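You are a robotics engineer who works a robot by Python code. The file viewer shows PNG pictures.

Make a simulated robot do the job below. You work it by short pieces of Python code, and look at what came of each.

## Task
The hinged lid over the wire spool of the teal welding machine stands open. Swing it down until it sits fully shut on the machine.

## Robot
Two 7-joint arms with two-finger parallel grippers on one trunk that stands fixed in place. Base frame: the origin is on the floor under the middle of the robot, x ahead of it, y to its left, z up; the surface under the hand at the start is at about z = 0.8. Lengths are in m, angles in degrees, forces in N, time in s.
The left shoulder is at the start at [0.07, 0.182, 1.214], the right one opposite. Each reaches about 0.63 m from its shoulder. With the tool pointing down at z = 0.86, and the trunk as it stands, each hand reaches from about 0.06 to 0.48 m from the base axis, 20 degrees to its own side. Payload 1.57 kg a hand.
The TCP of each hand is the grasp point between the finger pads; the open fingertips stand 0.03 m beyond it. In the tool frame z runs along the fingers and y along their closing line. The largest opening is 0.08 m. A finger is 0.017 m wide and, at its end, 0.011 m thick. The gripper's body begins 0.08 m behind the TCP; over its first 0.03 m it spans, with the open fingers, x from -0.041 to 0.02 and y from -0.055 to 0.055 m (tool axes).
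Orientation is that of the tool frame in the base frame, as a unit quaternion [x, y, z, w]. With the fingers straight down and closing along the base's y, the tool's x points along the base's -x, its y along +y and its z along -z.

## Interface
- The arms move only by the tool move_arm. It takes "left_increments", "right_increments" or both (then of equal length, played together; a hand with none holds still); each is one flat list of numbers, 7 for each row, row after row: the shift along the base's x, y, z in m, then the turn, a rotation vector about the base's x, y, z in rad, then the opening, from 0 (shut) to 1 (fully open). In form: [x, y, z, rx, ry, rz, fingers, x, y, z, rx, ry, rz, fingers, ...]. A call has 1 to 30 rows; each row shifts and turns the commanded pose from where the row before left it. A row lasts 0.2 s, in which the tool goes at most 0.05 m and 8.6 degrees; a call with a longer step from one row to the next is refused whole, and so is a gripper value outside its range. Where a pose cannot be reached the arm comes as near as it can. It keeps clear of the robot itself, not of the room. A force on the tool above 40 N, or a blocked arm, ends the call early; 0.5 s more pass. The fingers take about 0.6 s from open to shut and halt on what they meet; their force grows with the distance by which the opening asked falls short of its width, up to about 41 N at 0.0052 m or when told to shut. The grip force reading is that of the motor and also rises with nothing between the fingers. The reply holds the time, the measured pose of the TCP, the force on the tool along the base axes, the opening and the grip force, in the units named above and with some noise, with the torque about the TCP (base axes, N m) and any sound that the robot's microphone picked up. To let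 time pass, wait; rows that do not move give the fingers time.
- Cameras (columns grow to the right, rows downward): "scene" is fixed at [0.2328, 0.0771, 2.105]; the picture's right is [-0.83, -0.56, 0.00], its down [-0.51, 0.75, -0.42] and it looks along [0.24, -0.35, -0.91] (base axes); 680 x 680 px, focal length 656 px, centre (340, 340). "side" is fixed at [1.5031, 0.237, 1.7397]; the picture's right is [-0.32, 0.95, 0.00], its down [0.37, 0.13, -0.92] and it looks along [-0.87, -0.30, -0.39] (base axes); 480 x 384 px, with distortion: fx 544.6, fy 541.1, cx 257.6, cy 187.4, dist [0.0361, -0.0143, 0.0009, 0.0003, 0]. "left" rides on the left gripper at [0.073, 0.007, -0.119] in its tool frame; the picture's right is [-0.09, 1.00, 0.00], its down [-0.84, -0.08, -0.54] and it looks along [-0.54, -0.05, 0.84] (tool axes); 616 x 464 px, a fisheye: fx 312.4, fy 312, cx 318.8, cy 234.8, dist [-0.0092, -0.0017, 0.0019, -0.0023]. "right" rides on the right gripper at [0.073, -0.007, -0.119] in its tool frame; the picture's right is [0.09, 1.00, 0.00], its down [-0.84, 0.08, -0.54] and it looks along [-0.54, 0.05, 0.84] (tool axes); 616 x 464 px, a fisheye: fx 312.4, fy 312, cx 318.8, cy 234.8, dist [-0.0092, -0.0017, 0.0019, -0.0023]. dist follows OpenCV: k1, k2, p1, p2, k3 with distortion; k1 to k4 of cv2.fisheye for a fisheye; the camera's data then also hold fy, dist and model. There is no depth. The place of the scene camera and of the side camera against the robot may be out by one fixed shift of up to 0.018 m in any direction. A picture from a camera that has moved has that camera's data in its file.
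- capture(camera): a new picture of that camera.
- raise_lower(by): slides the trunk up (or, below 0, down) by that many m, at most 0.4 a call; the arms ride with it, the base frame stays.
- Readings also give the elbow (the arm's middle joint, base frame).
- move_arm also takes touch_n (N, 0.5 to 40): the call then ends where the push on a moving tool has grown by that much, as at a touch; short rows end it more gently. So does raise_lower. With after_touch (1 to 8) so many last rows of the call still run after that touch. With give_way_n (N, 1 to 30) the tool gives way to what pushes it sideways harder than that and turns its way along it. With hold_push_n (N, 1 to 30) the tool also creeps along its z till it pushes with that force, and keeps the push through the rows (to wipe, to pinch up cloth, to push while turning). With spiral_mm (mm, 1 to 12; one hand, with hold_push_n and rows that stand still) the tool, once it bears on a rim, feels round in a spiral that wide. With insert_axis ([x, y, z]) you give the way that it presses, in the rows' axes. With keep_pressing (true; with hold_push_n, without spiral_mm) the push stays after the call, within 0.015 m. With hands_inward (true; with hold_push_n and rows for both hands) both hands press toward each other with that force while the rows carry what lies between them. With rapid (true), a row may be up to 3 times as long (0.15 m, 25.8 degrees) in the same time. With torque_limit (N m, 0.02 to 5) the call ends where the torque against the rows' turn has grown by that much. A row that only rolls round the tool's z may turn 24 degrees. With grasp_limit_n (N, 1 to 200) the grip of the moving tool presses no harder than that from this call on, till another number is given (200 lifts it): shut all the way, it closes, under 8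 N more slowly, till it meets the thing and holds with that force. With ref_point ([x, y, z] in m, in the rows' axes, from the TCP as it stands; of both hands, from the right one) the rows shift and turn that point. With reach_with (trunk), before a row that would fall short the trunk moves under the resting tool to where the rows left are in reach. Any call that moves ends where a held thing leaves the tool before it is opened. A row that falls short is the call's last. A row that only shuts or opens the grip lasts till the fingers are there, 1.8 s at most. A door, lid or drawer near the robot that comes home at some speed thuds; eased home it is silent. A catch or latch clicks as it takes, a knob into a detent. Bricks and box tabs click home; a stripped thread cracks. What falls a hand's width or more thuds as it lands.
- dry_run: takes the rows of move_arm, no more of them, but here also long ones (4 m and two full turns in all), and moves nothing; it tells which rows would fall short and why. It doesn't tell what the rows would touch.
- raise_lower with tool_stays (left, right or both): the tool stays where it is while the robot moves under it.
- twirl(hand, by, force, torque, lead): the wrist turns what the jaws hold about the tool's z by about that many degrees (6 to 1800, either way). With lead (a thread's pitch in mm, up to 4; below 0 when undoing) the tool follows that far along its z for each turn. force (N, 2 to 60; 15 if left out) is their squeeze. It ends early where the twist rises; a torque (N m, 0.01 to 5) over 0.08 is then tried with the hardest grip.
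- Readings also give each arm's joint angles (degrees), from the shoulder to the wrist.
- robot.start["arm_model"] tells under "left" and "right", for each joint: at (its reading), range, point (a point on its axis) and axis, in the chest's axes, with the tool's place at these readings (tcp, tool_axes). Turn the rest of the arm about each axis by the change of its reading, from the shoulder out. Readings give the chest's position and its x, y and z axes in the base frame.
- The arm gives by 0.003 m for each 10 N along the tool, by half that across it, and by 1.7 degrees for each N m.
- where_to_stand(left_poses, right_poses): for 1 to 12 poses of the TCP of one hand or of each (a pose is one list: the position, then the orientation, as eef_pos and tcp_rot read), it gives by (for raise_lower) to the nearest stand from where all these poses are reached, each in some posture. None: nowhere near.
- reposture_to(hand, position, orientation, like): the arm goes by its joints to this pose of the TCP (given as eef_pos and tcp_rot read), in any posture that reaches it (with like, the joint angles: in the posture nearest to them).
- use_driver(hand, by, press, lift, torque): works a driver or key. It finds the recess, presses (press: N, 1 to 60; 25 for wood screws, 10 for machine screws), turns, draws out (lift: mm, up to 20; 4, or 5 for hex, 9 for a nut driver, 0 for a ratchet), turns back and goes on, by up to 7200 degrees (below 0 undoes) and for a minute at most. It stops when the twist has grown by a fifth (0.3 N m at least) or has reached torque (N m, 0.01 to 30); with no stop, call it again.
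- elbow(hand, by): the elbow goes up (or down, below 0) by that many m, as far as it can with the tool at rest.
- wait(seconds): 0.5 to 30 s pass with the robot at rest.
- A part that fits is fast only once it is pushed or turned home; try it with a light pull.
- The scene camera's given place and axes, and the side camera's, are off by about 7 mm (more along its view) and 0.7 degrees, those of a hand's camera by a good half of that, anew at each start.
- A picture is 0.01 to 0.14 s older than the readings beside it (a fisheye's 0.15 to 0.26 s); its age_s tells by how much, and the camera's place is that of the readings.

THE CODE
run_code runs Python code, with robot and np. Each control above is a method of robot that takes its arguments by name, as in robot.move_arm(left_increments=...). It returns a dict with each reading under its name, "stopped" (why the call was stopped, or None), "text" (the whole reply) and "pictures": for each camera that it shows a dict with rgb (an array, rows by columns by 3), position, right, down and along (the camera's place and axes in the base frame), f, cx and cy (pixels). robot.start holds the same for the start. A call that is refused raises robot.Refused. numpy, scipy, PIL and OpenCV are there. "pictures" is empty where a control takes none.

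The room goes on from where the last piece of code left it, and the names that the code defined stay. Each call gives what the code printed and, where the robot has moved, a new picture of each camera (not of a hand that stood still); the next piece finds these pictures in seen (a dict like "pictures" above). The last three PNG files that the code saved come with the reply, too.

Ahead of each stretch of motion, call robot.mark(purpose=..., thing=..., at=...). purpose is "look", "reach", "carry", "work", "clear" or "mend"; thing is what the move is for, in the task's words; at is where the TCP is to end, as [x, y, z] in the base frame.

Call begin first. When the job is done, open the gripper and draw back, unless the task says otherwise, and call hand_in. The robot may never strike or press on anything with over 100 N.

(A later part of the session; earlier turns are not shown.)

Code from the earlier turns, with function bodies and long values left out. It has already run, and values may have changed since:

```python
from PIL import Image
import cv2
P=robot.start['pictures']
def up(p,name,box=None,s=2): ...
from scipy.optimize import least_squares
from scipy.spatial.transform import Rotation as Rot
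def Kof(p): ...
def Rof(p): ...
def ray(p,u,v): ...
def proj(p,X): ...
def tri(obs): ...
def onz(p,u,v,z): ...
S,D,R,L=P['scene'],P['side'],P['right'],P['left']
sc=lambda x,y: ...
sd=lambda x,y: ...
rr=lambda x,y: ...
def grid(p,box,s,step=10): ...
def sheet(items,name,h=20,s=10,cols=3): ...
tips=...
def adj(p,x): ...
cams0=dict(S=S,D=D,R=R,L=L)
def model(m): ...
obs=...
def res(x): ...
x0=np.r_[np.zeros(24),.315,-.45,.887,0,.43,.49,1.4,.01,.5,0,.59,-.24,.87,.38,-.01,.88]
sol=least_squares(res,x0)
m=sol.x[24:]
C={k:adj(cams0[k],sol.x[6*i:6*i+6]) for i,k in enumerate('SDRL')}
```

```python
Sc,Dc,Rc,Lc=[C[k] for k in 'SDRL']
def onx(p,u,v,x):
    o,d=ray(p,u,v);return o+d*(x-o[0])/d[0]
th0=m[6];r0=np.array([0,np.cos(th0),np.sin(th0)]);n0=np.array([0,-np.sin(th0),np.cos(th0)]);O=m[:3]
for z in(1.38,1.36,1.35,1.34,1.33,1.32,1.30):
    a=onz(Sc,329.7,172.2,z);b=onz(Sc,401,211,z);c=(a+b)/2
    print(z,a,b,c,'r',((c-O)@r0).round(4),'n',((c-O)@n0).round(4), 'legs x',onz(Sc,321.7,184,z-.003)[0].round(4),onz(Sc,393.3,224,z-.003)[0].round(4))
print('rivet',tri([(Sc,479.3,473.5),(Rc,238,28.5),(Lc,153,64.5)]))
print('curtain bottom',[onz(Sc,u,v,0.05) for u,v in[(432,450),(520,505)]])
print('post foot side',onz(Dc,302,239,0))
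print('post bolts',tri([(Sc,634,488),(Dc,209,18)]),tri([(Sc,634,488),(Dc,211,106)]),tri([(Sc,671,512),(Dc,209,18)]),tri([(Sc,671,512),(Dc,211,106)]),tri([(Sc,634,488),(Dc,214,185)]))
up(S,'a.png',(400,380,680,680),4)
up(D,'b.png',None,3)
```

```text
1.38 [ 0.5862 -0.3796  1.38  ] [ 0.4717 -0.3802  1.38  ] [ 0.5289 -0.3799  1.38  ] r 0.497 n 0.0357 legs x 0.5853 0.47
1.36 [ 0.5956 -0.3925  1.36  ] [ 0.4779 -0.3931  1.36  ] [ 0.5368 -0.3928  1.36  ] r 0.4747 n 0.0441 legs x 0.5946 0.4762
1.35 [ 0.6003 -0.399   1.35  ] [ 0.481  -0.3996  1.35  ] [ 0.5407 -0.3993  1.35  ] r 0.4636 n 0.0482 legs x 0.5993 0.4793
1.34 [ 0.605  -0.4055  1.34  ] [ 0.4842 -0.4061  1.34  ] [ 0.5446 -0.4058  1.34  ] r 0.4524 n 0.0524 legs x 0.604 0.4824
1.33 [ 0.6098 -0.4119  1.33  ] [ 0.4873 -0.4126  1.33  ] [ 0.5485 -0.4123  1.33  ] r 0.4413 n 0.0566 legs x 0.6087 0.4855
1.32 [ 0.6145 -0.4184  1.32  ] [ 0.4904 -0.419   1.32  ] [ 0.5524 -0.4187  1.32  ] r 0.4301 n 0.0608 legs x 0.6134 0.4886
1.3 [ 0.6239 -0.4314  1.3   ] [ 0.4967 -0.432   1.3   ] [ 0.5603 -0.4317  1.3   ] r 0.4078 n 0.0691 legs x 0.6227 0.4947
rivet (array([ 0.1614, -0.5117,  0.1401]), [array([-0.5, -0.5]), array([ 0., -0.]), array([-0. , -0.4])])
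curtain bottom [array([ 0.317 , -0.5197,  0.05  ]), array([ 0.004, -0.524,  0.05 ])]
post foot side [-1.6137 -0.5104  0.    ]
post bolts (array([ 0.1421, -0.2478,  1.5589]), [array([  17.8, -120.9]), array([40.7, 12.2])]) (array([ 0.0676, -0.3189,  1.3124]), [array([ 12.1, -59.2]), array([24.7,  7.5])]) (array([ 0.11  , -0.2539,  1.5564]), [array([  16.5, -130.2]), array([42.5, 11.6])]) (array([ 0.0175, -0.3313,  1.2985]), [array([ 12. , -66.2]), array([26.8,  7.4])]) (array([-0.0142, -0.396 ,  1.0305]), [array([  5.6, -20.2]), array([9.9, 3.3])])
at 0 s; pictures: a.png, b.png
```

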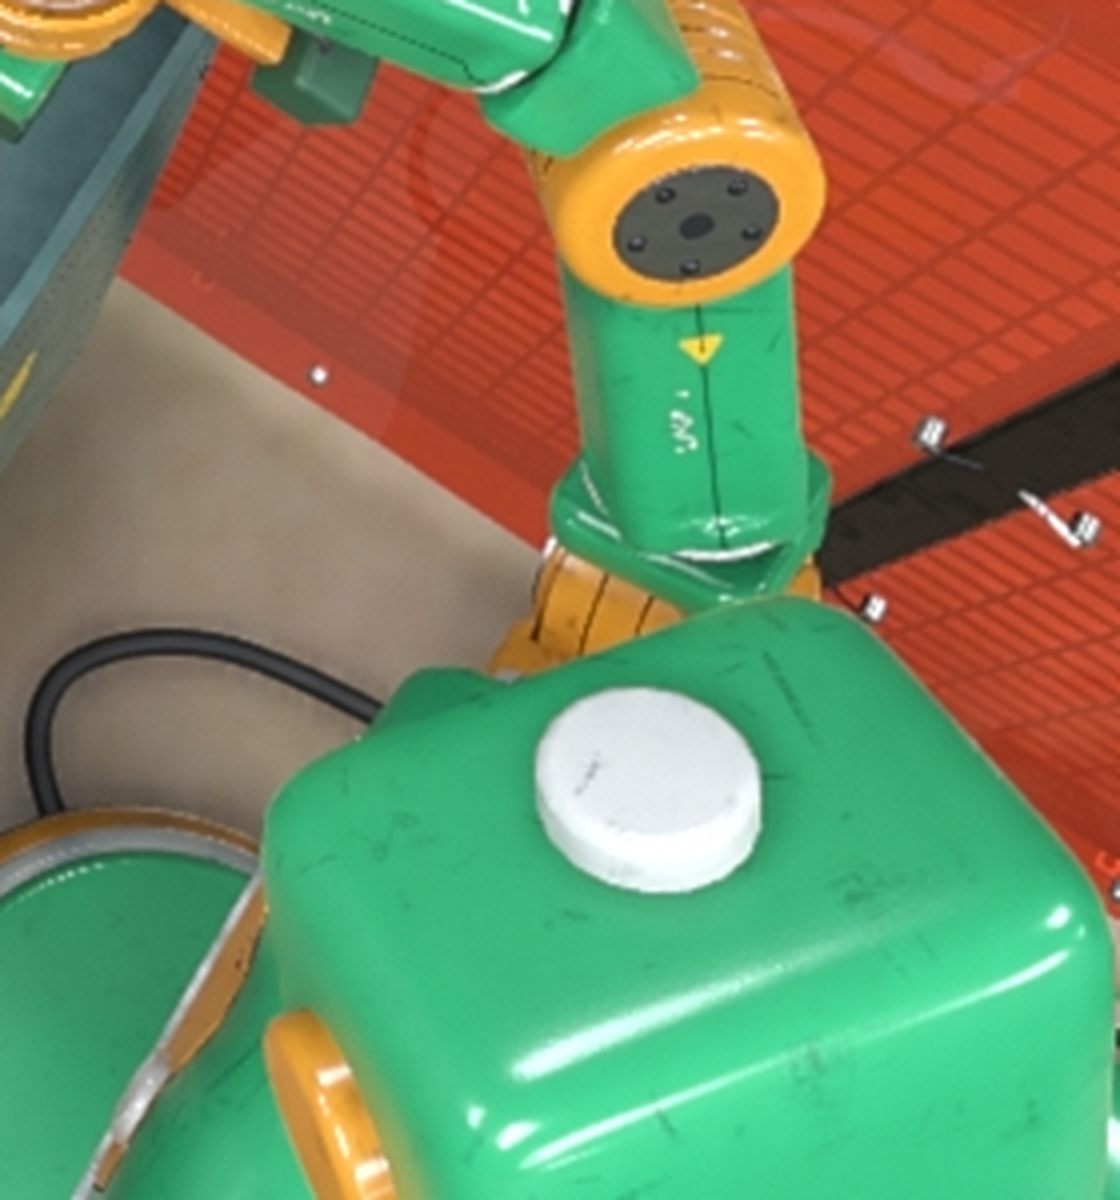

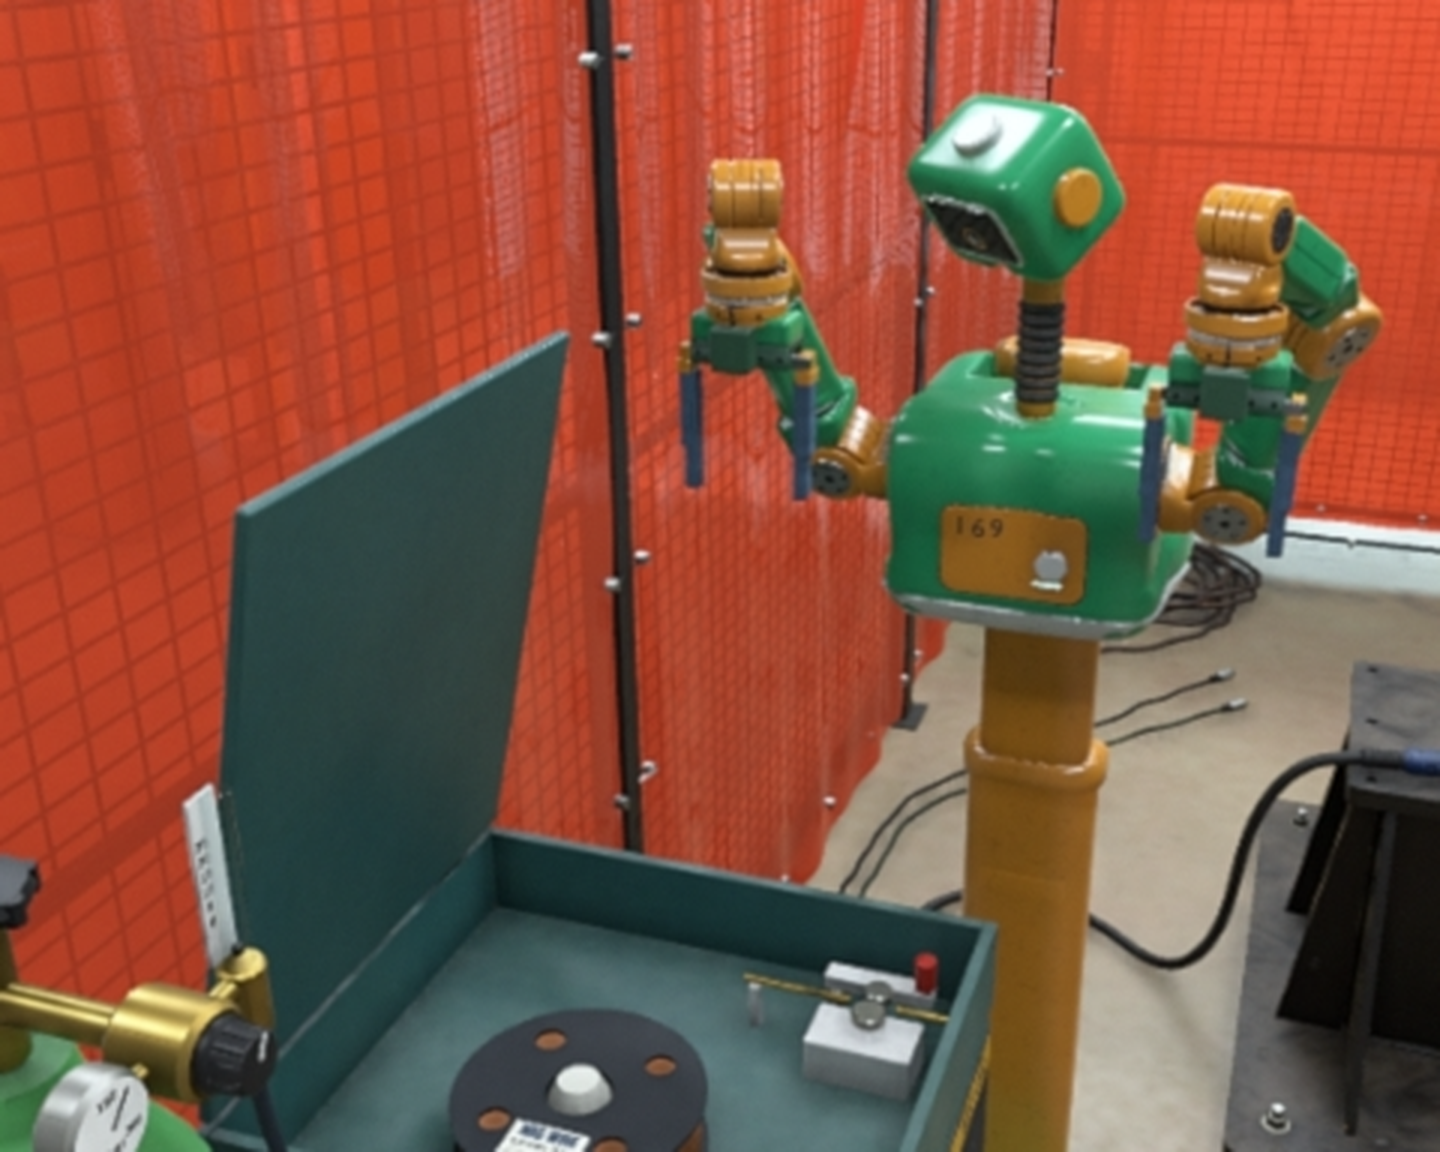

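```python
def Rtool(a,phi):
    # a: pitch below horizontal; phi: lean of the wrist toward -y
    return Rot.from_rotvec([np.radians(phi),0,0])*Rot.from_rotvec([0,-np.radians(90-a),0])*Rot.from_quat([0,1,0,0])
H=np.array([0,-.4605,.897]);bar=np.array([.52,-.398,1.352])
def arc(p,deg): 
    h=np.array([p[0],H[1],H[2]]);return h+Rot.from_rotvec([-np.radians(deg),0,0]).apply(p-h)
print(Rtool(35,10).as_matrix(),arc(bar,77.6))
for a in(30,35,40):
  for p0,p1 in((10,10),(10,0),(10,-20),(10,-40),(10,-67.6)):
    poses=[]
    for s in np.linspace(0,1,7):
        Rt=Rtool(a,p0+(p1-p0)*s);poses.append(list(arc(bar,77.6*s)-.005*Rt.apply([0,0,1]))+list(Rt.as_quat()))
    w=robot.where_to_stand(right_poses=poses);print(a,p0,p1,w['text'] if isinstance(w,dict) else w)
AM=robot.start['arm_model']['right']
def fk(q,ch=np.array([.0067,0,1.2144])):
    Rm=np.eye(3);t=np.zeros(3);pts=[]
    for i in range(7):
        p=np.array(AM['point'][i]);ax=np.array(AM['axis'][i]);pts.append(Rm@p+t+ch)
        Ri=Rot.from_rotvec(ax/np.linalg.norm(ax)*np.radians(q[i]-AM['at'][i])).as_matrix()
        t=t+Rm@(p-Ri@p);Rm=Rm@Ri
    return Rm@np.array(AM['tcp'])+t+ch,Rm@np.array(AM['tool_axes']).T,np.array(pts)
lo,hi=np.array(AM['range']).T
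def ik(p,Rt,q0,dz):
    ch=np.array([.0067,0,1.2144+dz])
    def f(q):
        a,b,_=fk(q,ch);return np.r_[(a-p)*1000,Rot.from_matrix(b@Rt.as_matrix().T).as_rotvec()*200,(q-q0)*.02]
    s=least_squares(f,np.clip(q0,lo+.5,hi-.5),bounds=(lo,hi));return s.x,np.linalg.norm(s.fun[:6]),fk(s.x,ch)[2]
q=np.array(AM['at'],float);dz=.08
W=[(np.array([.3374,-.1824,1.2968+dz]),90,0),(np.array([.38,-.22,1.43]),65,2),(np.array([.41,-.31,1.45]),42,6),(np.array([.43,-.40,1.43]),35,10),(bar-.005*Rtool(35,10).apply([0,0,1]),35,10)]
W+=[(arc(bar,77.6*s)-.005*Rtool(35,10-10*s).apply([0,0,1]),35,10-10*s) for s in np.linspace(0,1,9)[1:]]
for p,a,ph in W:
    q,e,pts=ik(p,Rtool(a,ph),q,dz);print(p,q.round(0),round(e,1),'elb',pts[3].round(3),'wr',pts[5].round(3))
```

```text
[[-0.5736  0.      0.8192]
 [ 0.1422  0.9848  0.0996]
 [-0.8067  0.1736 -0.5649]] [ 0.52   -0.0027  0.9337]
30 10 10 by: None
30 10 0 by: None
30 10 -20 by: None
30 10 -40 by: None
30 10 -67.6 by: None
35 10 10 by: None
35 10 0 by: None
35 10 -20 by: None
35 10 -40 by: None
35 10 -67.6 by: None
40 10 10 by: None
40 10 0 by: None
40 10 -20 by: None
40 10 -40 by: None
40 10 -67.6 by: None
[ 0.3374 -0.1824  1.3768] [ 157.   18. -139.   55.  -31.  115. -159.] 0.0 elb [ 0.171 -0.235  1.484] wr [ 0.337 -0.182  1.587]
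[ 0.38 -0.22  1.43] [ 166.   25. -140.   54.  -40.  101. -165.] 0.0 elb [ 0.14  -0.259  1.489] wr [ 0.291 -0.227  1.62 ]
[ 0.41 -0.31  1.45] [ 170.   50. -129.   68.  -62.   85. -166.] 0.0 elb [ 0.114 -0.338  1.443] wr [ 0.254 -0.325  1.59 ]
[ 0.43 -0.4   1.43] [ 139.   67.  -82.   65.  -90.   90. -172.] 14.1 elb [ 0.14  -0.375  1.376] wr [ 0.252 -0.405  1.542]
[ 0.5159 -0.3985  1.3548] [ 119.   65.  -83.   64.  -90.   69. -172.] 18.2 elb [ 0.171 -0.37   1.352] wr [ 0.336 -0.398  1.467]
[ 0.5159 -0.3227  1.3378] [ 117.   64.  -85.   79.  -93.   67. -159.] 0.0 elb [ 0.175 -0.369  1.349] wr [ 0.344 -0.341  1.457]
[ 0.5159 -0.2508  1.3082] [ 114.   62.  -87.   97. -105.   65. -137.] 0.0 elb [ 0.186 -0.364  1.346] wr [ 0.344 -0.267  1.428]
[ 0.5159 -0.1849  1.267 ] [ 109.   54.  -90.  107. -118.   66. -117.] 0.0 elb [ 0.212 -0.346  1.341] wr [ 0.344 -0.198  1.387]
[ 0.5159 -0.1269  1.2153] [ 101.   43.  -93.  110. -133.   70. -101.] 0.0 elb [ 0.246 -0.315  1.327] wr [ 0.344 -0.137  1.335]
[ 0.5159 -0.0785  1.1545] [  92.   31.  -97.  107. -146.   72.  -90.] 0.0 elb [ 0.273 -0.275  1.298] wr [ 0.344 -0.086  1.275]
[ 0.5159 -0.041   1.0865] [  82.   19. -102.   96. -157.   72.  -82.] 0.0 elb [ 0.285 -0.233  1.259] wr [ 0.344 -0.046  1.207]
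[ 0.5159 -0.0155  1.0131] [  73.    7. -111.   78. -164.   65.  -74.] 0.0 elb [ 0.282 -0.188  1.225] wr [ 0.344 -0.018  1.134]
[ 0.5159 -0.0027  0.9365] [  64.   -9. -127.   48. -164.   51.  -63.] 0.0 elb [ 0.26  -0.132  1.189] wr [ 0.344 -0.003  1.057]
at 0 s; pictures: scene, side
```

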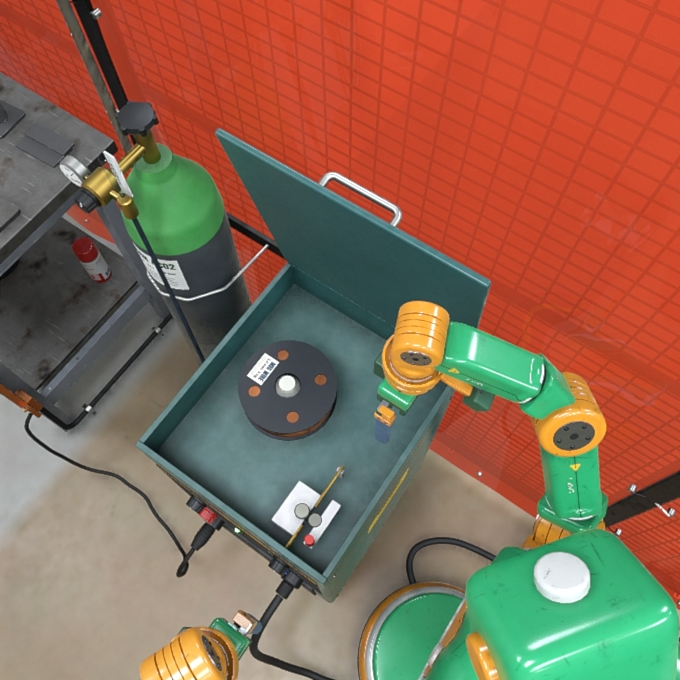

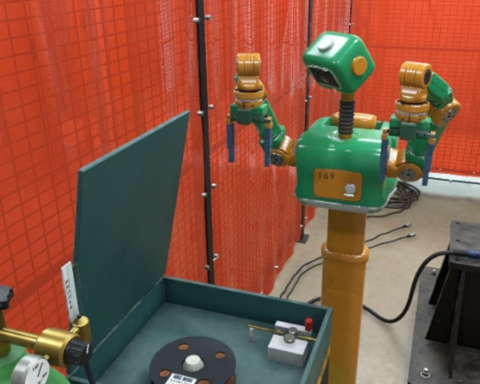

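```python
FL=Rot.from_rotvec([0,0,np.pi])
def pose(deg,a,ph,fl,x=.52):
    Rt=Rtool(a,ph)*(FL if fl else Rot.identity());b=bar.copy();b[0]=x
    return list(arc(b,deg)-.005*Rt.apply([0,0,1]))+list(Rt.as_quat())
for fl in(0,1):
  for a in(25,35):
    print('flip',fl,'a',a)
    for deg,phs in((0,(0,10,25)),(25,(0,-15)),(50,(0,-40)),(77.6,(10,0,-30,-55))):
        print('  ',deg,[(ph,robot.where_to_stand(right_poses=[pose(deg,a,ph,fl)])['text']) for ph in phs])
```

```text
flip 0 a 25
   0 [(0, 'by: None'), (10, 'by: None'), (25, 'by: None')]
   25 [(0, 'by: 0.0'), (-15, 'by: 0.0')]
   50 [(0, 'by: 0.0'), (-40, 'by: 0.0')]
   77.6 [(10, 'by: -0.1'), (0, 'by: -0.1'), (-30, 'by: -0.2'), (-55, 'by: -0.2')]
flip 0 a 35
   0 [(0, 'by: None'), (10, 'by: None'), (25, 'by: None')]
   25 [(0, 'by: 0.0'), (-15, 'by: 0.0')]
   50 [(0, 'by: 0.0'), (-40, 'by: 0.0')]
   77.6 [(10, 'by: -0.1'), (0, 'by: -0.1'), (-30, 'by: -0.2'), (-55, 'by: -0.2')]
flip 1 a 25
   0 [(0, 'by: None'), (10, 'by: None'), (25, 'by: None')]
   25 [(0, 'by: 0.0'), (-15, 'by: 0.0')]
   50 [(0, 'by: 0.0'), (-40, 'by: 0.0')]
   77.6 [(10, 'by: -0.1'), (0, 'by: -0.1'), (-30, 'by: -0.2'), (-55, 'by: -0.2')]
flip 1 a 35
   0 [(0, 'by: None'), (10, 'by: None'), (25, 'by: None')]
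   25 [(0, 'by: 0.0'), (-15, 'by: 0.0')]
   50 [(0, 'by: 0.0'), (-40, 'by: 0.0')]
   77.6 [(10, 'by: -0.1'), (0, 'by: -0.1'), (-30, 'by: -0.2'), (-55, 'by: -0.2')]
at 0 s; pictures: scene, side
```

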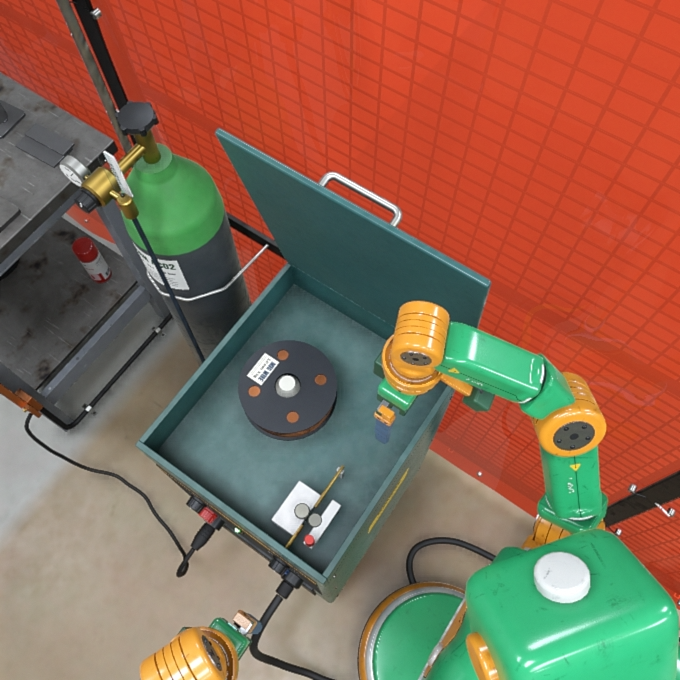

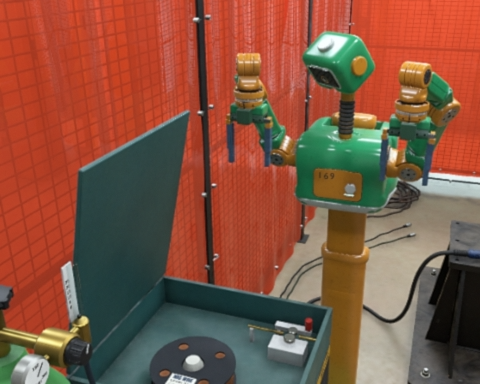

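```python
def rows_from(p0,R0,wps):
    out=[]
    for p,Rt,g in wps:
        out+=list(np.array(p)-p0)+list((Rt*R0.inv()).as_rotvec())+[g];p0=np.array(p);R0=Rt
    return [float(v) for v in out]
p_s=np.array(robot.start['right_eef_pos']);R_s=Rot.from_quat(robot.start['right_tcp_rot'])
def wp(deg,a,ph,fl,x=.52):
    q=pose(deg,a,ph,fl,x);return np.array(q[:3]),Rot.from_quat(q[3:])
roll=lambda d:Rot.from_rotvec([0,0,np.radians(d)])
for fl in(0,1):
    dz=.08;a=32
    W=[(np.array([.38,-.22,1.43]),Rtool(65,2)*roll(60*fl)),(np.array([.41,-.31,1.45]),Rtool(42,6)*roll(130*fl)),(np.array([.43,-.40,1.43]),Rtool(a,10)*roll(180*fl))]
    W+=[wp(77.6*s,a,10-10*s,fl) for s in np.linspace(0,1,9)]
    d=robot.dry_run(right_increments=rows_from(p_s,R_s,[(p-[0,0,dz],Rt,.4) for p,Rt in W]));print(fl,d['text'])
print({k:v for k,v in d.items() if k!='pictures'})
```

```text
0 right hand would fall short: row 3, 4 (row 3: joint 7 at its end (1 is at the shoulder); short by 0.023 m and 2.0 degrees; another posture of the arm reaches the last pose; with reach_with the robot looks for a place from which the rows are in reach)
1 every row is in reach
{'stopped': None, 'text': 'every row is in reach', 'every row is in reach': ''}
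at 0 s; pictures: scene, side
```

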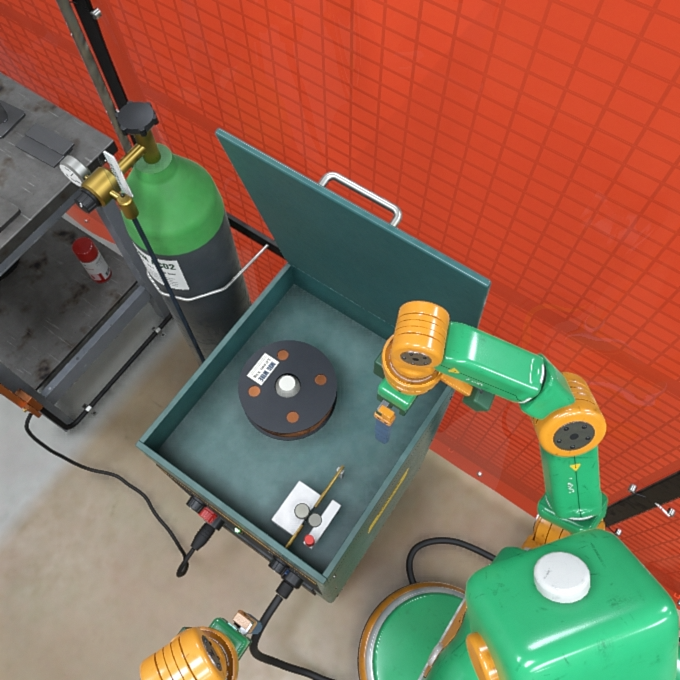

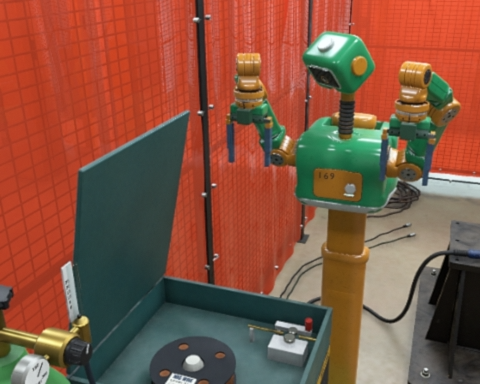

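```python
import itertools
def boxpts(x,y,z,n=5): return np.array(list(itertools.product(np.linspace(*x,n),np.linspace(*y,n),np.linspace(*z,2*n))))
def gpts(w):
    return dict(f=np.vstack([boxpts((-.009,.009),(s*w/2,s*(w/2+.012)),(-.08,.03)) for s in(1,-1)]),
      body=boxpts((-.025,.02),(-max(.045,w/2+.015),max(.045,w/2+.015)),(-.11,-.07)),mot=boxpts((-.041,.02),(-.018,.018),(-.11,-.08)),
      wr=boxpts((-.04,.04),(-.04,.04),(-.25,-.12)),cam=boxpts((.05,.10),(-.03,.02),(-.15,-.10)))
def lid_dist(X,deg=0):
    th=th0-np.radians(deg);r=np.array([0,np.cos(th),np.sin(th)]);n=np.array([0,-np.sin(th),np.cos(th)])
    c=np.c_[X[:,0],(X-H)@r,(X-H)@n];l=np.array([.321,0,-.0105]);h=np.array([.759,.5,0])
    return np.linalg.norm(np.maximum(np.maximum(l-c,c-h),0),axis=1).min()
def clear(p,Rt,w,deg=0):
    G={k:Rt.apply(v)+p for k,v in gpts(w).items()}
    return {k:round(float(lid_dist(v,deg)),3) for k,v in G.items()},round(float(min(v[:,1].min() for v in G.values())),3)
A=33;PH=11
def bez(Pp,s): return (1-s)**3*Pp[0]+3*s*(1-s)**2*Pp[1]+3*s*s*(1-s)*Pp[2]+s**3*Pp[3]
def ease(N,k=3):
    v=np.minimum(1,np.minimum(np.arange(1,N+1),np.arange(N,0,-1))/(k+.0));return np.cumsum(v)/v.sum()
Pp=np.array([p_s+[0,0,.08],[.385,-.19,1.46],[.42,-.34,1.49],[.44,-.408,1.42]])
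app=[(bez(Pp,s),Rtool(90+(A-90)*(1-(1-s)**1.5),PH*s)*roll(180*s),1-.62*s) for s in ease(27)]
q=np.array(AM['at'],float)
for p,Rt,g in app:
    q,e,pts=ik(p,Rt,q,.08);print(p.round(3),clear(p,Rt,g*.08),q.round(0),round(e,1),pts[3].round(2))
rw=np.array(rows_from(Pp[0],R_s,app)).reshape(-1,7);print(np.degrees(np.linalg.norm(rw[:,3:6],axis=1)).max(),np.linalg.norm(rw[:,:3],axis=1).max())
print(robot.dry_run(right_increments=list(rw.ravel()))['text'])
for s in np.linspace(0,1,7):
    p,Rt=wp(77.6*s,A,PH*(1-s),1);print(clear(p,Rt,.03,77.6*s),clear(p,Rt,.01,77.6*s))
```

```text
[ 0.339 -0.183  1.38 ] ({'f': 0.108, 'body': 0.124, 'mot': 0.16, 'wr': 0.167, 'cam': 0.167}, -0.239) [ 158.   18. -138.   54.  -32.  115. -156.] 0.0 [ 0.17 -0.24  1.48]
[ 0.343 -0.184  1.387] ({'f': 0.107, 'body': 0.126, 'mot': 0.16, 'wr': 0.169, 'cam': 0.172}, -0.242) [ 158.   18. -139.   53.  -32.  114. -153.] 0.0 [ 0.17 -0.23  1.49]
[ 0.349 -0.187  1.396] ({'f': 0.106, 'body': 0.128, 'mot': 0.159, 'wr': 0.171, 'cam': 0.178}, -0.246) [ 160.   17. -141.   51.  -31.  113. -147.] 0.0 [ 0.16 -0.23  1.49]
[ 0.354 -0.191  1.404] ({'f': 0.104, 'body': 0.129, 'mot': 0.158, 'wr': 0.172, 'cam': 0.183}, -0.251) [ 161.   17. -142.   50.  -31.  111. -142.] 0.0 [ 0.16 -0.23  1.49]
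[ 0.359 -0.196  1.412] ({'f': 0.101, 'body': 0.13, 'mot': 0.156, 'wr': 0.173, 'cam': 0.186}, -0.258) [ 162.   17. -144.   49.  -31.  110. -136.] 0.0 [ 0.16 -0.23  1.49]
[ 0.364 -0.202  1.42 ] ({'f': 0.099, 'body': 0.13, 'mot': 0.154, 'wr': 0.172, 'cam': 0.189}, -0.267) [ 163.   18. -145.   48.  -31.  108. -131.] 0.0 [ 0.15 -0.24  1.49]
[ 0.369 -0.209  1.427] ({'f': 0.096, 'body': 0.129, 'mot': 0.152, 'wr': 0.171, 'cam': 0.19}, -0.277) [ 165.   19. -147.   48.  -31.  106. -125.] 0.0 [ 0.15 -0.24  1.49]
[ 0.374 -0.217  1.433] ({'f': 0.093, 'body': 0.127, 'mot': 0.149, 'wr': 0.168, 'cam': 0.19}, -0.286) [ 165.   20. -147.   48.  -32.  104. -119.] 0.0 [ 0.14 -0.24  1.49]
[ 0.379 -0.226  1.439] ({'f': 0.089, 'body': 0.125, 'mot': 0.145, 'wr': 0.165, 'cam': 0.19}, -0.295) [ 166.   21. -147.   48.  -33.  102. -113.] 0.0 [ 0.14 -0.25  1.49]
[ 0.384 -0.236  1.444] ({'f': 0.086, 'body': 0.122, 'mot': 0.141, 'wr': 0.161, 'cam': 0.189}, -0.303) [ 167.   23. -147.   48.  -34.  100. -106.] 0.0 [ 0.14 -0.26  1.49]
[ 0.388 -0.246  1.448] ({'f': 0.082, 'body': 0.119, 'mot': 0.137, 'wr': 0.157, 'cam': 0.187}, -0.311) [ 168.   25. -147.   49.  -36.   98. -100.] 0.0 [ 0.13 -0.26  1.49]
[ 0.393 -0.256  1.452] ({'f': 0.077, 'body': 0.115, 'mot': 0.132, 'wr': 0.153, 'cam': 0.184}, -0.319) [ 169.   27. -147.   49.  -37.   95.  -94.] 0.0 [ 0.13 -0.27  1.49]
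[ 0.397 -0.267  1.455] ({'f': 0.073, 'body': 0.11, 'mot': 0.127, 'wr': 0.148, 'cam': 0.182}, -0.326) [ 169.   29. -147.   50.  -38.   93.  -87.] 0.0 [ 0.13 -0.28  1.48]
[ 0.401 -0.278  1.457] ({'f': 0.068, 'body': 0.106, 'mot': 0.121, 'wr': 0.142, 'cam': 0.179}, -0.342) [ 170.   31. -147.   51.  -40.   91.  -81.] 0.0 [ 0.13 -0.29  1.48]
[ 0.405 -0.29   1.458] ({'f': 0.063, 'body': 0.101, 'mot': 0.115, 'wr': 0.136, 'cam': 0.176}, -0.359) [ 170.   34. -145.   52.  -43.   89.  -74.] 0.0 [ 0.12 -0.29  1.48]
[ 0.409 -0.301  1.459] ({'f': 0.058, 'body': 0.097, 'mot': 0.109, 'wr': 0.13, 'cam': 0.172}, -0.375) [ 170.   37. -144.   52.  -45.   88.  -67.] 0.0 [ 0.12 -0.3   1.47]
[ 0.413 -0.313  1.459] ({'f': 0.052, 'body': 0.092, 'mot': 0.103, 'wr': 0.124, 'cam': 0.169}, -0.389) [ 170.   40. -142.   53.  -48.   86.  -61.] 0.0 [ 0.12 -0.31  1.46]
[ 0.416 -0.325  1.458] ({'f': 0.047, 'body': 0.088, 'mot': 0.097, 'wr': 0.117, 'cam': 0.166}, -0.403) [ 170.   43. -141.   54.  -50.   84.  -54.] 0.0 [ 0.12 -0.32  1.46]
[ 0.42  -0.337  1.456] ({'f': 0.042, 'body': 0.084, 'mot': 0.091, 'wr': 0.111, 'cam': 0.162}, -0.416) [ 170.   45. -141.   54.  -51.   83.  -48.] 0.0 [ 0.12 -0.33  1.45]
[ 0.423 -0.348  1.454] ({'f': 0.037, 'body': 0.08, 'mot': 0.086, 'wr': 0.105, 'cam': 0.159}, -0.427) [ 170.   48. -141.   55.  -52.   81.  -42.] 0.0 [ 0.12 -0.33  1.45]
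[ 0.426 -0.359  1.45 ] ({'f': 0.033, 'body': 0.076, 'mot': 0.08, 'wr': 0.099, 'cam': 0.156}, -0.437) [ 170.   50. -141.   55.  -53.   79.  -36.] 0.0 [ 0.12 -0.34  1.44]
[ 0.429 -0.37   1.446] ({'f': 0.03, 'body': 0.072, 'mot': 0.075, 'wr': 0.093, 'cam': 0.152}, -0.446) [ 170.   52. -141.   56.  -54.   77.  -30.] 0.0 [ 0.12 -0.35  1.43]
[ 0.432 -0.38   1.441] ({'f': 0.027, 'body': 0.069, 'mot': 0.071, 'wr': 0.088, 'cam': 0.149}, -0.453) [ 170.   54. -142.   56.  -54.   75.  -24.] 0.0 [ 0.12 -0.35  1.43]
[ 0.435 -0.39   1.435] ({'f': 0.025, 'body': 0.066, 'mot': 0.067, 'wr': 0.084, 'cam': 0.146}, -0.459) [ 170.   56. -143.   56.  -54.   73.  -19.] 0.0 [ 0.11 -0.36  1.42]
[ 0.438 -0.399  1.428] ({'f': 0.026, 'body': 0.064, 'mot': 0.064, 'wr': 0.08, 'cam': 0.144}, -0.466) [ 170.   58. -144.   56.  -53.   72.  -13.] 0.0 [ 0.11 -0.36  1.42]
[ 0.439 -0.405  1.423] ({'f': 0.027, 'body': 0.062, 'mot': 0.062, 'wr': 0.078, 'cam': 0.142}, -0.475) [ 170.   59. -144.   56.  -53.   71.   -9.] 0.0 [ 0.11 -0.36  1.41]
[ 0.44  -0.408  1.42 ] ({'f': 0.029, 'body': 0.062, 'mot': 0.061, 'wr': 0.077, 'cam': 0.142}, -0.48) [ 169.   59. -145.   56.  -53.   71.   -8.] 0.0 [ 0.11 -0.36  1.41]
7.973086235772914 0.012323649549797163
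every row is in reach
({'f': 0.003, 'body': 0.003, 'mot': 0.025, 'wr': 0.015, 'cam': 0.078}, -0.47) ({'f': 0.013, 'body': 0.003, 'mot': 0.025, 'wr': 0.015, 'cam': 0.078}, -0.47)
({'f': 0.002, 'body': 0.011, 'mot': 0.028, 'wr': 0.025, 'cam': 0.088}, -0.365) ({'f': 0.011, 'body': 0.011, 'mot': 0.028, 'wr': 0.025, 'cam': 0.088}, -0.365)
({'f': 0.003, 'body': 0.02, 'mot': 0.032, 'wr': 0.035, 'cam': 0.099}, -0.267) ({'f': 0.01, 'body': 0.02, 'mot': 0.032, 'wr': 0.035, 'cam': 0.099}, -0.267)
({'f': 0.004, 'body': 0.029, 'mot': 0.037, 'wr': 0.045, 'cam': 0.11}, -0.183) ({'f': 0.01, 'body': 0.029, 'mot': 0.037, 'wr': 0.045, 'cam': 0.11}, -0.183)
({'f': 0.007, 'body': 0.039, 'mot': 0.041, 'wr': 0.054, 'cam': 0.119}, -0.116) ({'f': 0.011, 'body': 0.039, 'mot': 0.041, 'wr': 0.054, 'cam': 0.119}, -0.116)
({'f': 0.011, 'body': 0.048, 'mot': 0.045, 'wr': 0.063, 'cam': 0.128}, -0.07) ({'f': 0.013, 'body': 0.048, 'mot': 0.045, 'wr': 0.063, 'cam': 0.128}, -0.07)
({'f': 0.015, 'body': 0.056, 'mot': 0.048, 'wr': 0.071, 'cam': 0.136}, -0.048) ({'f': 0.015, 'body': 0.056, 'mot': 0.048, 'wr': 0.071, 'cam': 0.136}, -0.048)
at 0 s; pictures: scene, side
```

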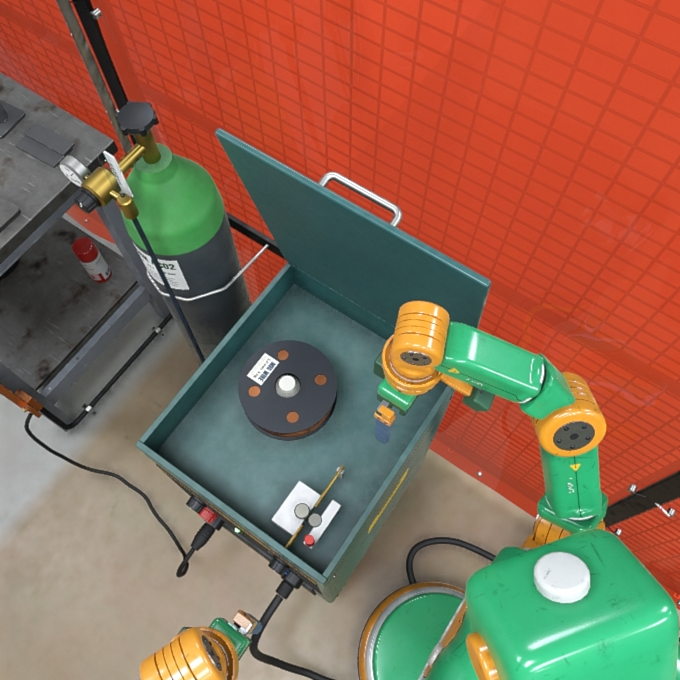

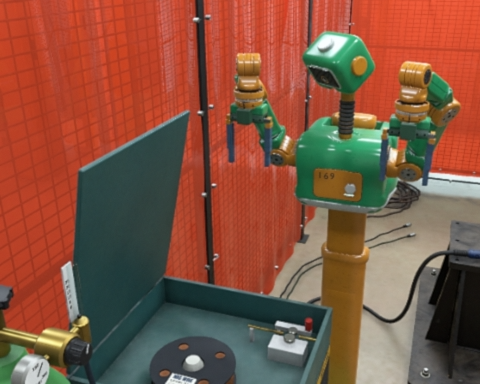

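```python
for s_ in[(632,488),(671,511.5),(618,531)]:
    for d_ in[(203.5,194),(213.5,185),(207,267),(215.5,256),(200,112),(211,106)]:
        X,e=tri([(Sc,*s_),(Dc,*d_)])
        if np.abs(e).max()<5: print(s_,d_,X,e)
def wp2(deg,a,ph,off=.012,x=.52):
    Rt=Rtool(a,ph)*FL;b=bar.copy();b[0]=x
    return arc(b,deg)-off*Rt.apply([0,0,1]),Rt
for a in(33,36,40):
  for ph in(10,14):
    p,Rt=wp2(0,a,ph);q1,e,pts=ik(p,Rt,q,.08);p2,R2=wp2(77.6,a,0);q2,e2,_=ik(p2,R2,np.array([60,0,-110,50,-150,50,110.]),.08)
    print(a,ph,clear(p,Rt,.028),q1.round(0),round(e,1),q2.round(0),round(e2,1))
    W=app[2::3]+[(*wp2(77.6*s,a,ph*(1-s)),.35) for s in np.linspace(0,1,12)]
    print('   ',robot.dry_run(right_increments=rows_from(Pp[0],R_s,W))['text'])
```

```text
(632, 488) (207, 267) [-0.1113 -0.5152  0.6502] [array([-0.2,  0.5]), array([-0.4, -0.1])]
(632, 488) (215.5, 256) [-0.0959 -0.4796  0.7164] [array([-1.5,  4. ]), array([-2.3, -0.8])]
(671, 511.5) (207, 267) [-0.2247 -0.558   0.5728] [array([ 1.1, -3.5]), array([1.9, 0.7])]
(671, 511.5) (215.5, 256) [-0.2029 -0.5182  0.6466] [array([-0.1,  0.1]), array([-0.1,  0. ])]
33 10 ({'f': 0.006, 'body': 0.004, 'mot': 0.026, 'wr': 0.017, 'cam': 0.08}, -0.468) [ 150.   57. -142.   55.  -48.   54.  -11.] 0.0 [  66.   -9. -133.   53. -164.   54.  124.] 0.0
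    every row is in reach
33 14 ({'f': 0.006, 'body': 0.007, 'mot': 0.027, 'wr': 0.02, 'cam': 0.084}, -0.479) [ 148.   57. -140.   51.  -44.   56.  -11.] 0.0 [  66.   -9. -133.   53. -164.   54.  124.] 0.0
    every row is in reach
36 10 ({'f': 0.006, 'body': 0.006, 'mot': 0.028, 'wr': 0.022, 'cam': 0.084}, -0.47) [ 146.   53. -140.   47.  -45.   60.  -14.] 0.0 [  65.   -6. -125.   54. -164.   53.  116.] 0.0
    every row is in reach
36 14 ({'f': 0.005, 'body': 0.009, 'mot': 0.03, 'wr': 0.026, 'cam': 0.087}, -0.482) [ 144.   53. -138.   43.  -41.   62.  -15.] 0.0 [  65.   -6. -125.   54. -164.   53.  116.] 0.0
    every row is in reach
40 10 ({'f': 0.006, 'body': 0.01, 'mot': 0.031, 'wr': 0.031, 'cam': 0.088}, -0.472) [ 139.   47. -137.   32.  -41.   69.  -19.] 0.0 [  64.   -4. -117.   54. -161.   52.  106.] 0.0
    every row is in reach
40 14 ({'f': 0.005, 'body': 0.014, 'mot': 0.033, 'wr': 0.035, 'cam': 0.091}, -0.485) [ 134.   44. -133.   22.  -37.   74.  -21.] 0.1 [  64.   -4. -117.   54. -161.   52.  106.] 0.0
    every row is in reach
at 0 s; pictures: scene, side
```

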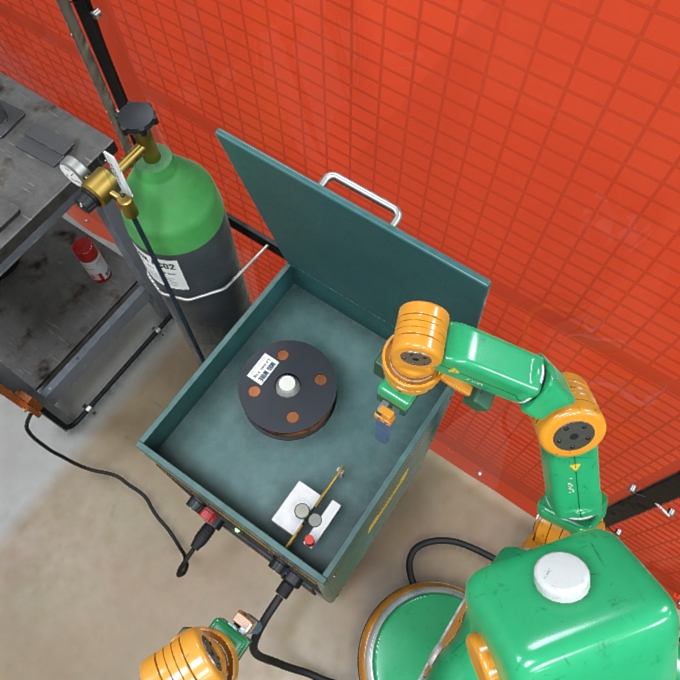

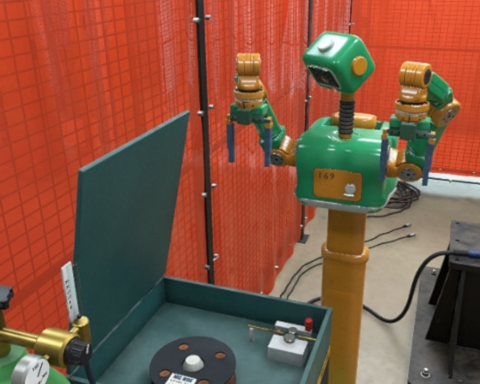

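```python
A=37;PH=12
pre=np.array([.45,-.406,1.412])
robot.mark(purpose="reach",thing="handle of the hinged lid",at=[float(v) for v in pre])
r=robot.raise_lower(by=.08);print(r['text'])
p_c=np.array(r['right_eef_pos']);R_c=Rot.from_quat(r['right_tcp_rot'])
Pp=np.array([p_c,[.385,-.19,1.455],[.42,-.35,1.485],pre])
app=[(bez(Pp,s),Rtool(90+(A-90)*(1-(1-s)**1.5),PH*s)*roll(180*s),1-.64*s) for s in ease(27)]
rw=rows_from(p_c,R_c,app)
cl=min(min(clear(p,Rt,g*.08)[0].values()) for p,Rt,g in app);d=robot.dry_run(right_increments=rw)['text'];print(cl,d)
if cl>.018 and 'every row' in d:
    r=robot.move_arm(right_increments=rw);print(r['text'])
    p_c,R_c=app[-1][:2]
```

```text
time: 1.5
left_eef_pos: [0.3371, 0.183, 1.3754]
left_tcp_rot: [-0.001, 1.0, 0.0, 0.0]
left_contact_force: [0.1, 0.5, 0.8]
left_moment: [0.02, 0.01, 0.01]
left_width: 0.08
left_finger_force: 0.0
left_joint angles: [157.0, 18.9, -137.1, 55.4, -32.4, 115.1, -157.4]
left_elbow: [0.1672, 0.239, 1.4826]
right_eef_pos: [0.3371, -0.1828, 1.3754]
right_tcp_rot: [0.001, 1.0, 0.0, 0.0]
right_contact_force: [-0.4, 0.2, 1.3]
right_moment: [0.01, -0.01, 0.01]
right_width: 0.0802
right_finger_force: 0.1
right_joint angles: [157.3, 18.5, -138.1, 55.2, -31.7, 115.0, -158.0]
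right_elbow: [0.1679, -0.2395, 1.4839]
trunk travel left (down, up): [-0.932, 0.008]
chest position: [0.0035, 0.0, 1.2946]
chest axes: [[1.0, 0.0, -0.0022], [0.0, 1.0, 0.0001], [0.0022, -0.0001, 1.0]]
0.018 every row is in reach
at 2 s; pictures: scene, right, left, side
```

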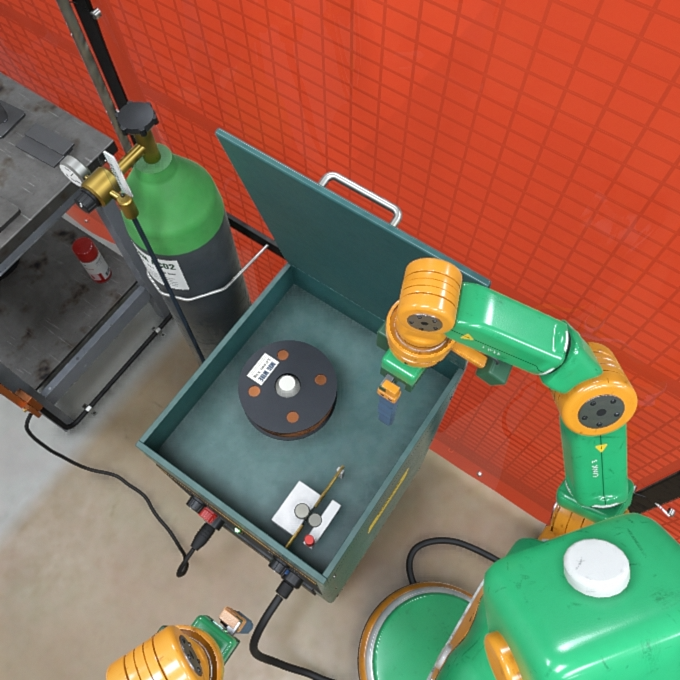

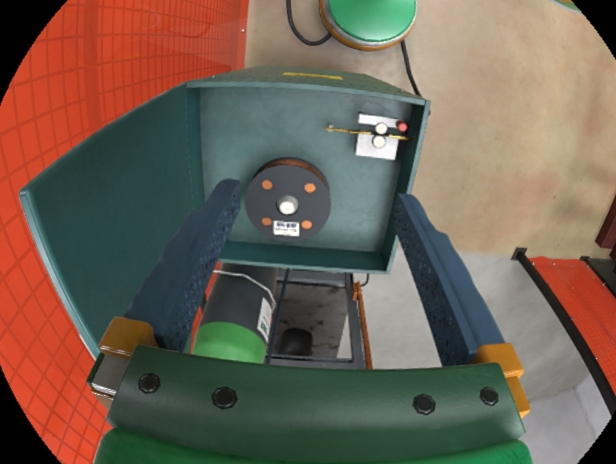

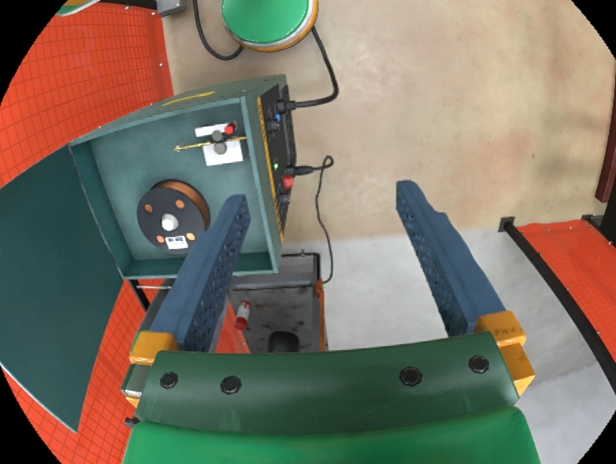

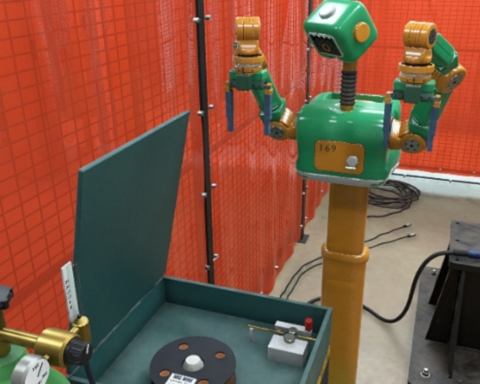

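```python
print(proj(seen['right'],model(m)['tn']),proj(seen['left'],model(m)['tf']))
pre=np.array([.447,-.407,1.416])
Pp=np.array([p_c,[.385,-.19,1.45],[.415,-.36,1.497],pre])
app=[(bez(Pp,s),Rtool(90+(A-90)*(1-(1-s)**1.5),PH*s)*roll(180*s),1-.64*s) for s in ease(27)]
rw=rows_from(p_c,R_c,app)
cl=min(min(clear(p,Rt,g*.08)[0].values()) for p,Rt,g in app);d=robot.dry_run(right_increments=rw)['text'];print(cl,d)
if cl>.018 and 'every row' in d:
    robot.mark(purpose="reach",thing="handle of the hinged lid",at=[float(v) for v in pre])
    r=robot.move_arm(right_increments=rw);print(r['text'])
    p_c,R_c=app[-1][:2]
```

```text
[[ 30.5609 193.6051]] [[ 74.4766 433.1805]]
0.024 every row is in reach
time: 8.5
left_eef_pos: [0.3361, 0.182, 1.3766]
left_tcp_rot: [-0.001, 1.0, 0.0, -0.001]
left_contact_force: [-0.4, -0.7, 0.6]
left_moment: [0.02, -0.01, -0.02]
left_width: 0.08
left_finger_force: 0.1
left_joint angles: [157.0, 18.8, -137.2, 55.0, -32.4, 115.4, -157.6]
left_elbow: [0.1689, 0.2376, 1.482]
right_eef_pos: [0.4442, -0.4062, 1.4154]
right_tcp_rot: [0.89, -0.045, 0.444, -0.095]
right_contact_force: [-0.1, -0.4, -0.4]
right_moment: [0.0, 0.02, 0.01]
right_width: 0.0278
right_finger_force: 0.0
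right_joint angles: [153.8, 57.5, -119.9, 44.5, -63.6, 81.3, -7.9]
right_elbow: [0.1388, -0.3559, 1.4107]
right joints allow a turn about the tool's z of: [180.0, -160.0]
trunk travel left (down, up): [-0.932, 0.008]
chest position: [0.0029, -0.0025, 1.2951]
chest axes: [[1.0, 0.0, -0.0021], [0.0, 1.0, 0.0012], [0.0021, -0.0012, 1.0]]
at 9 s; pictures: scene, right, side
```

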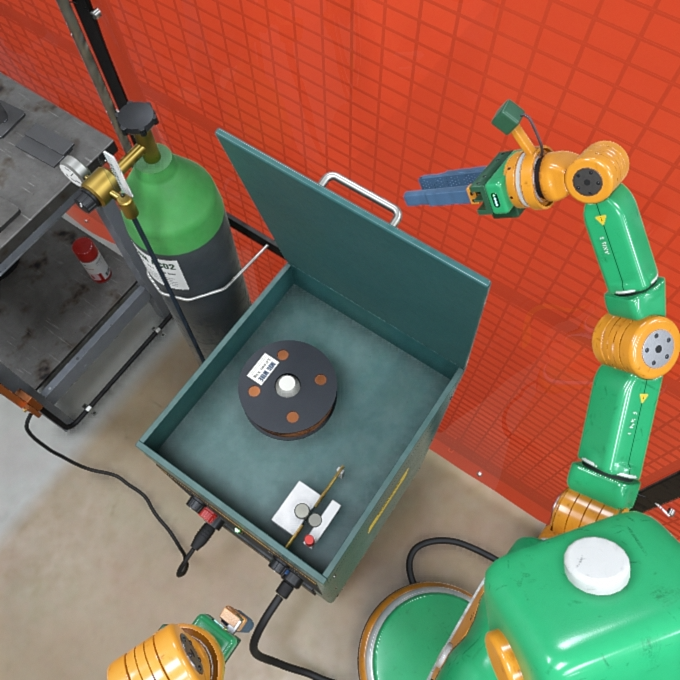

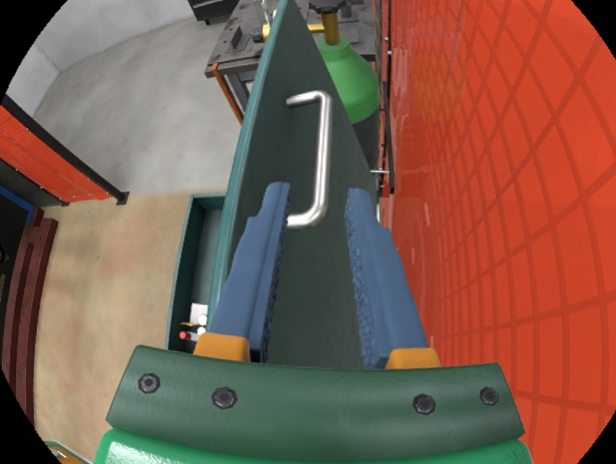

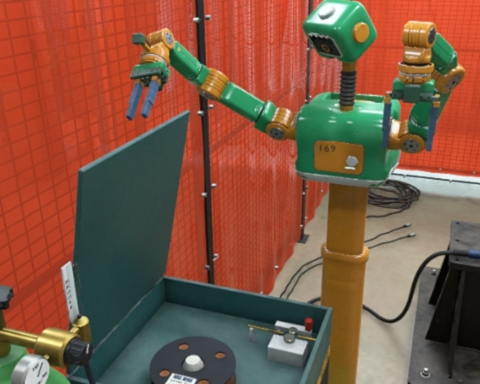

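```python
R2=robot.capture(camera='right')['pictures']['right'];S2=seen['scene'];D2=seen['side']
pm=np.array(r['right_eef_pos']);Rm_=Rot.from_quat(r['right_tcp_rot'])
tp=pm+Rm_.apply([[0,.0139+.0055,.03],[0,-.0139-.0055,.03]])
print('tips scene',proj(Sc,tp),'side',proj(Dc,tp),'hand',proj(R2,tp))
print('inner tips',proj(R2,pm+Rm_.apply([[.0085,.0139,.03],[.0085,-.0139,.03]])))
print('bar pred',proj(R2,[[.48,-.398,1.352],[.6,-.398,1.352]]))
Image.fromarray(grid(R2,(220,70,400,250),6)).save('a.png')
Image.fromarray(grid(S2,(380,140,540,240),7)).save('b.png')
Image.fromarray(grid(D2,(110,20,200,130),9)).save('c.png')
```

```text
tips scene [[420.5419 184.807 ]
 [406.0061 200.6696]] side [[129.6549 118.9355]
 [144.2918 116.93  ]] hand [[351.7747 204.2865]
 [279.6979 198.4365]]
inner tips [[343.722  189.0928]
 [290.7301 184.6929]]
bar pred [[320.3901 215.826 ]
 [328.0977  92.508 ]]
at 9 s; pictures: a.png, b.png, c.png
```

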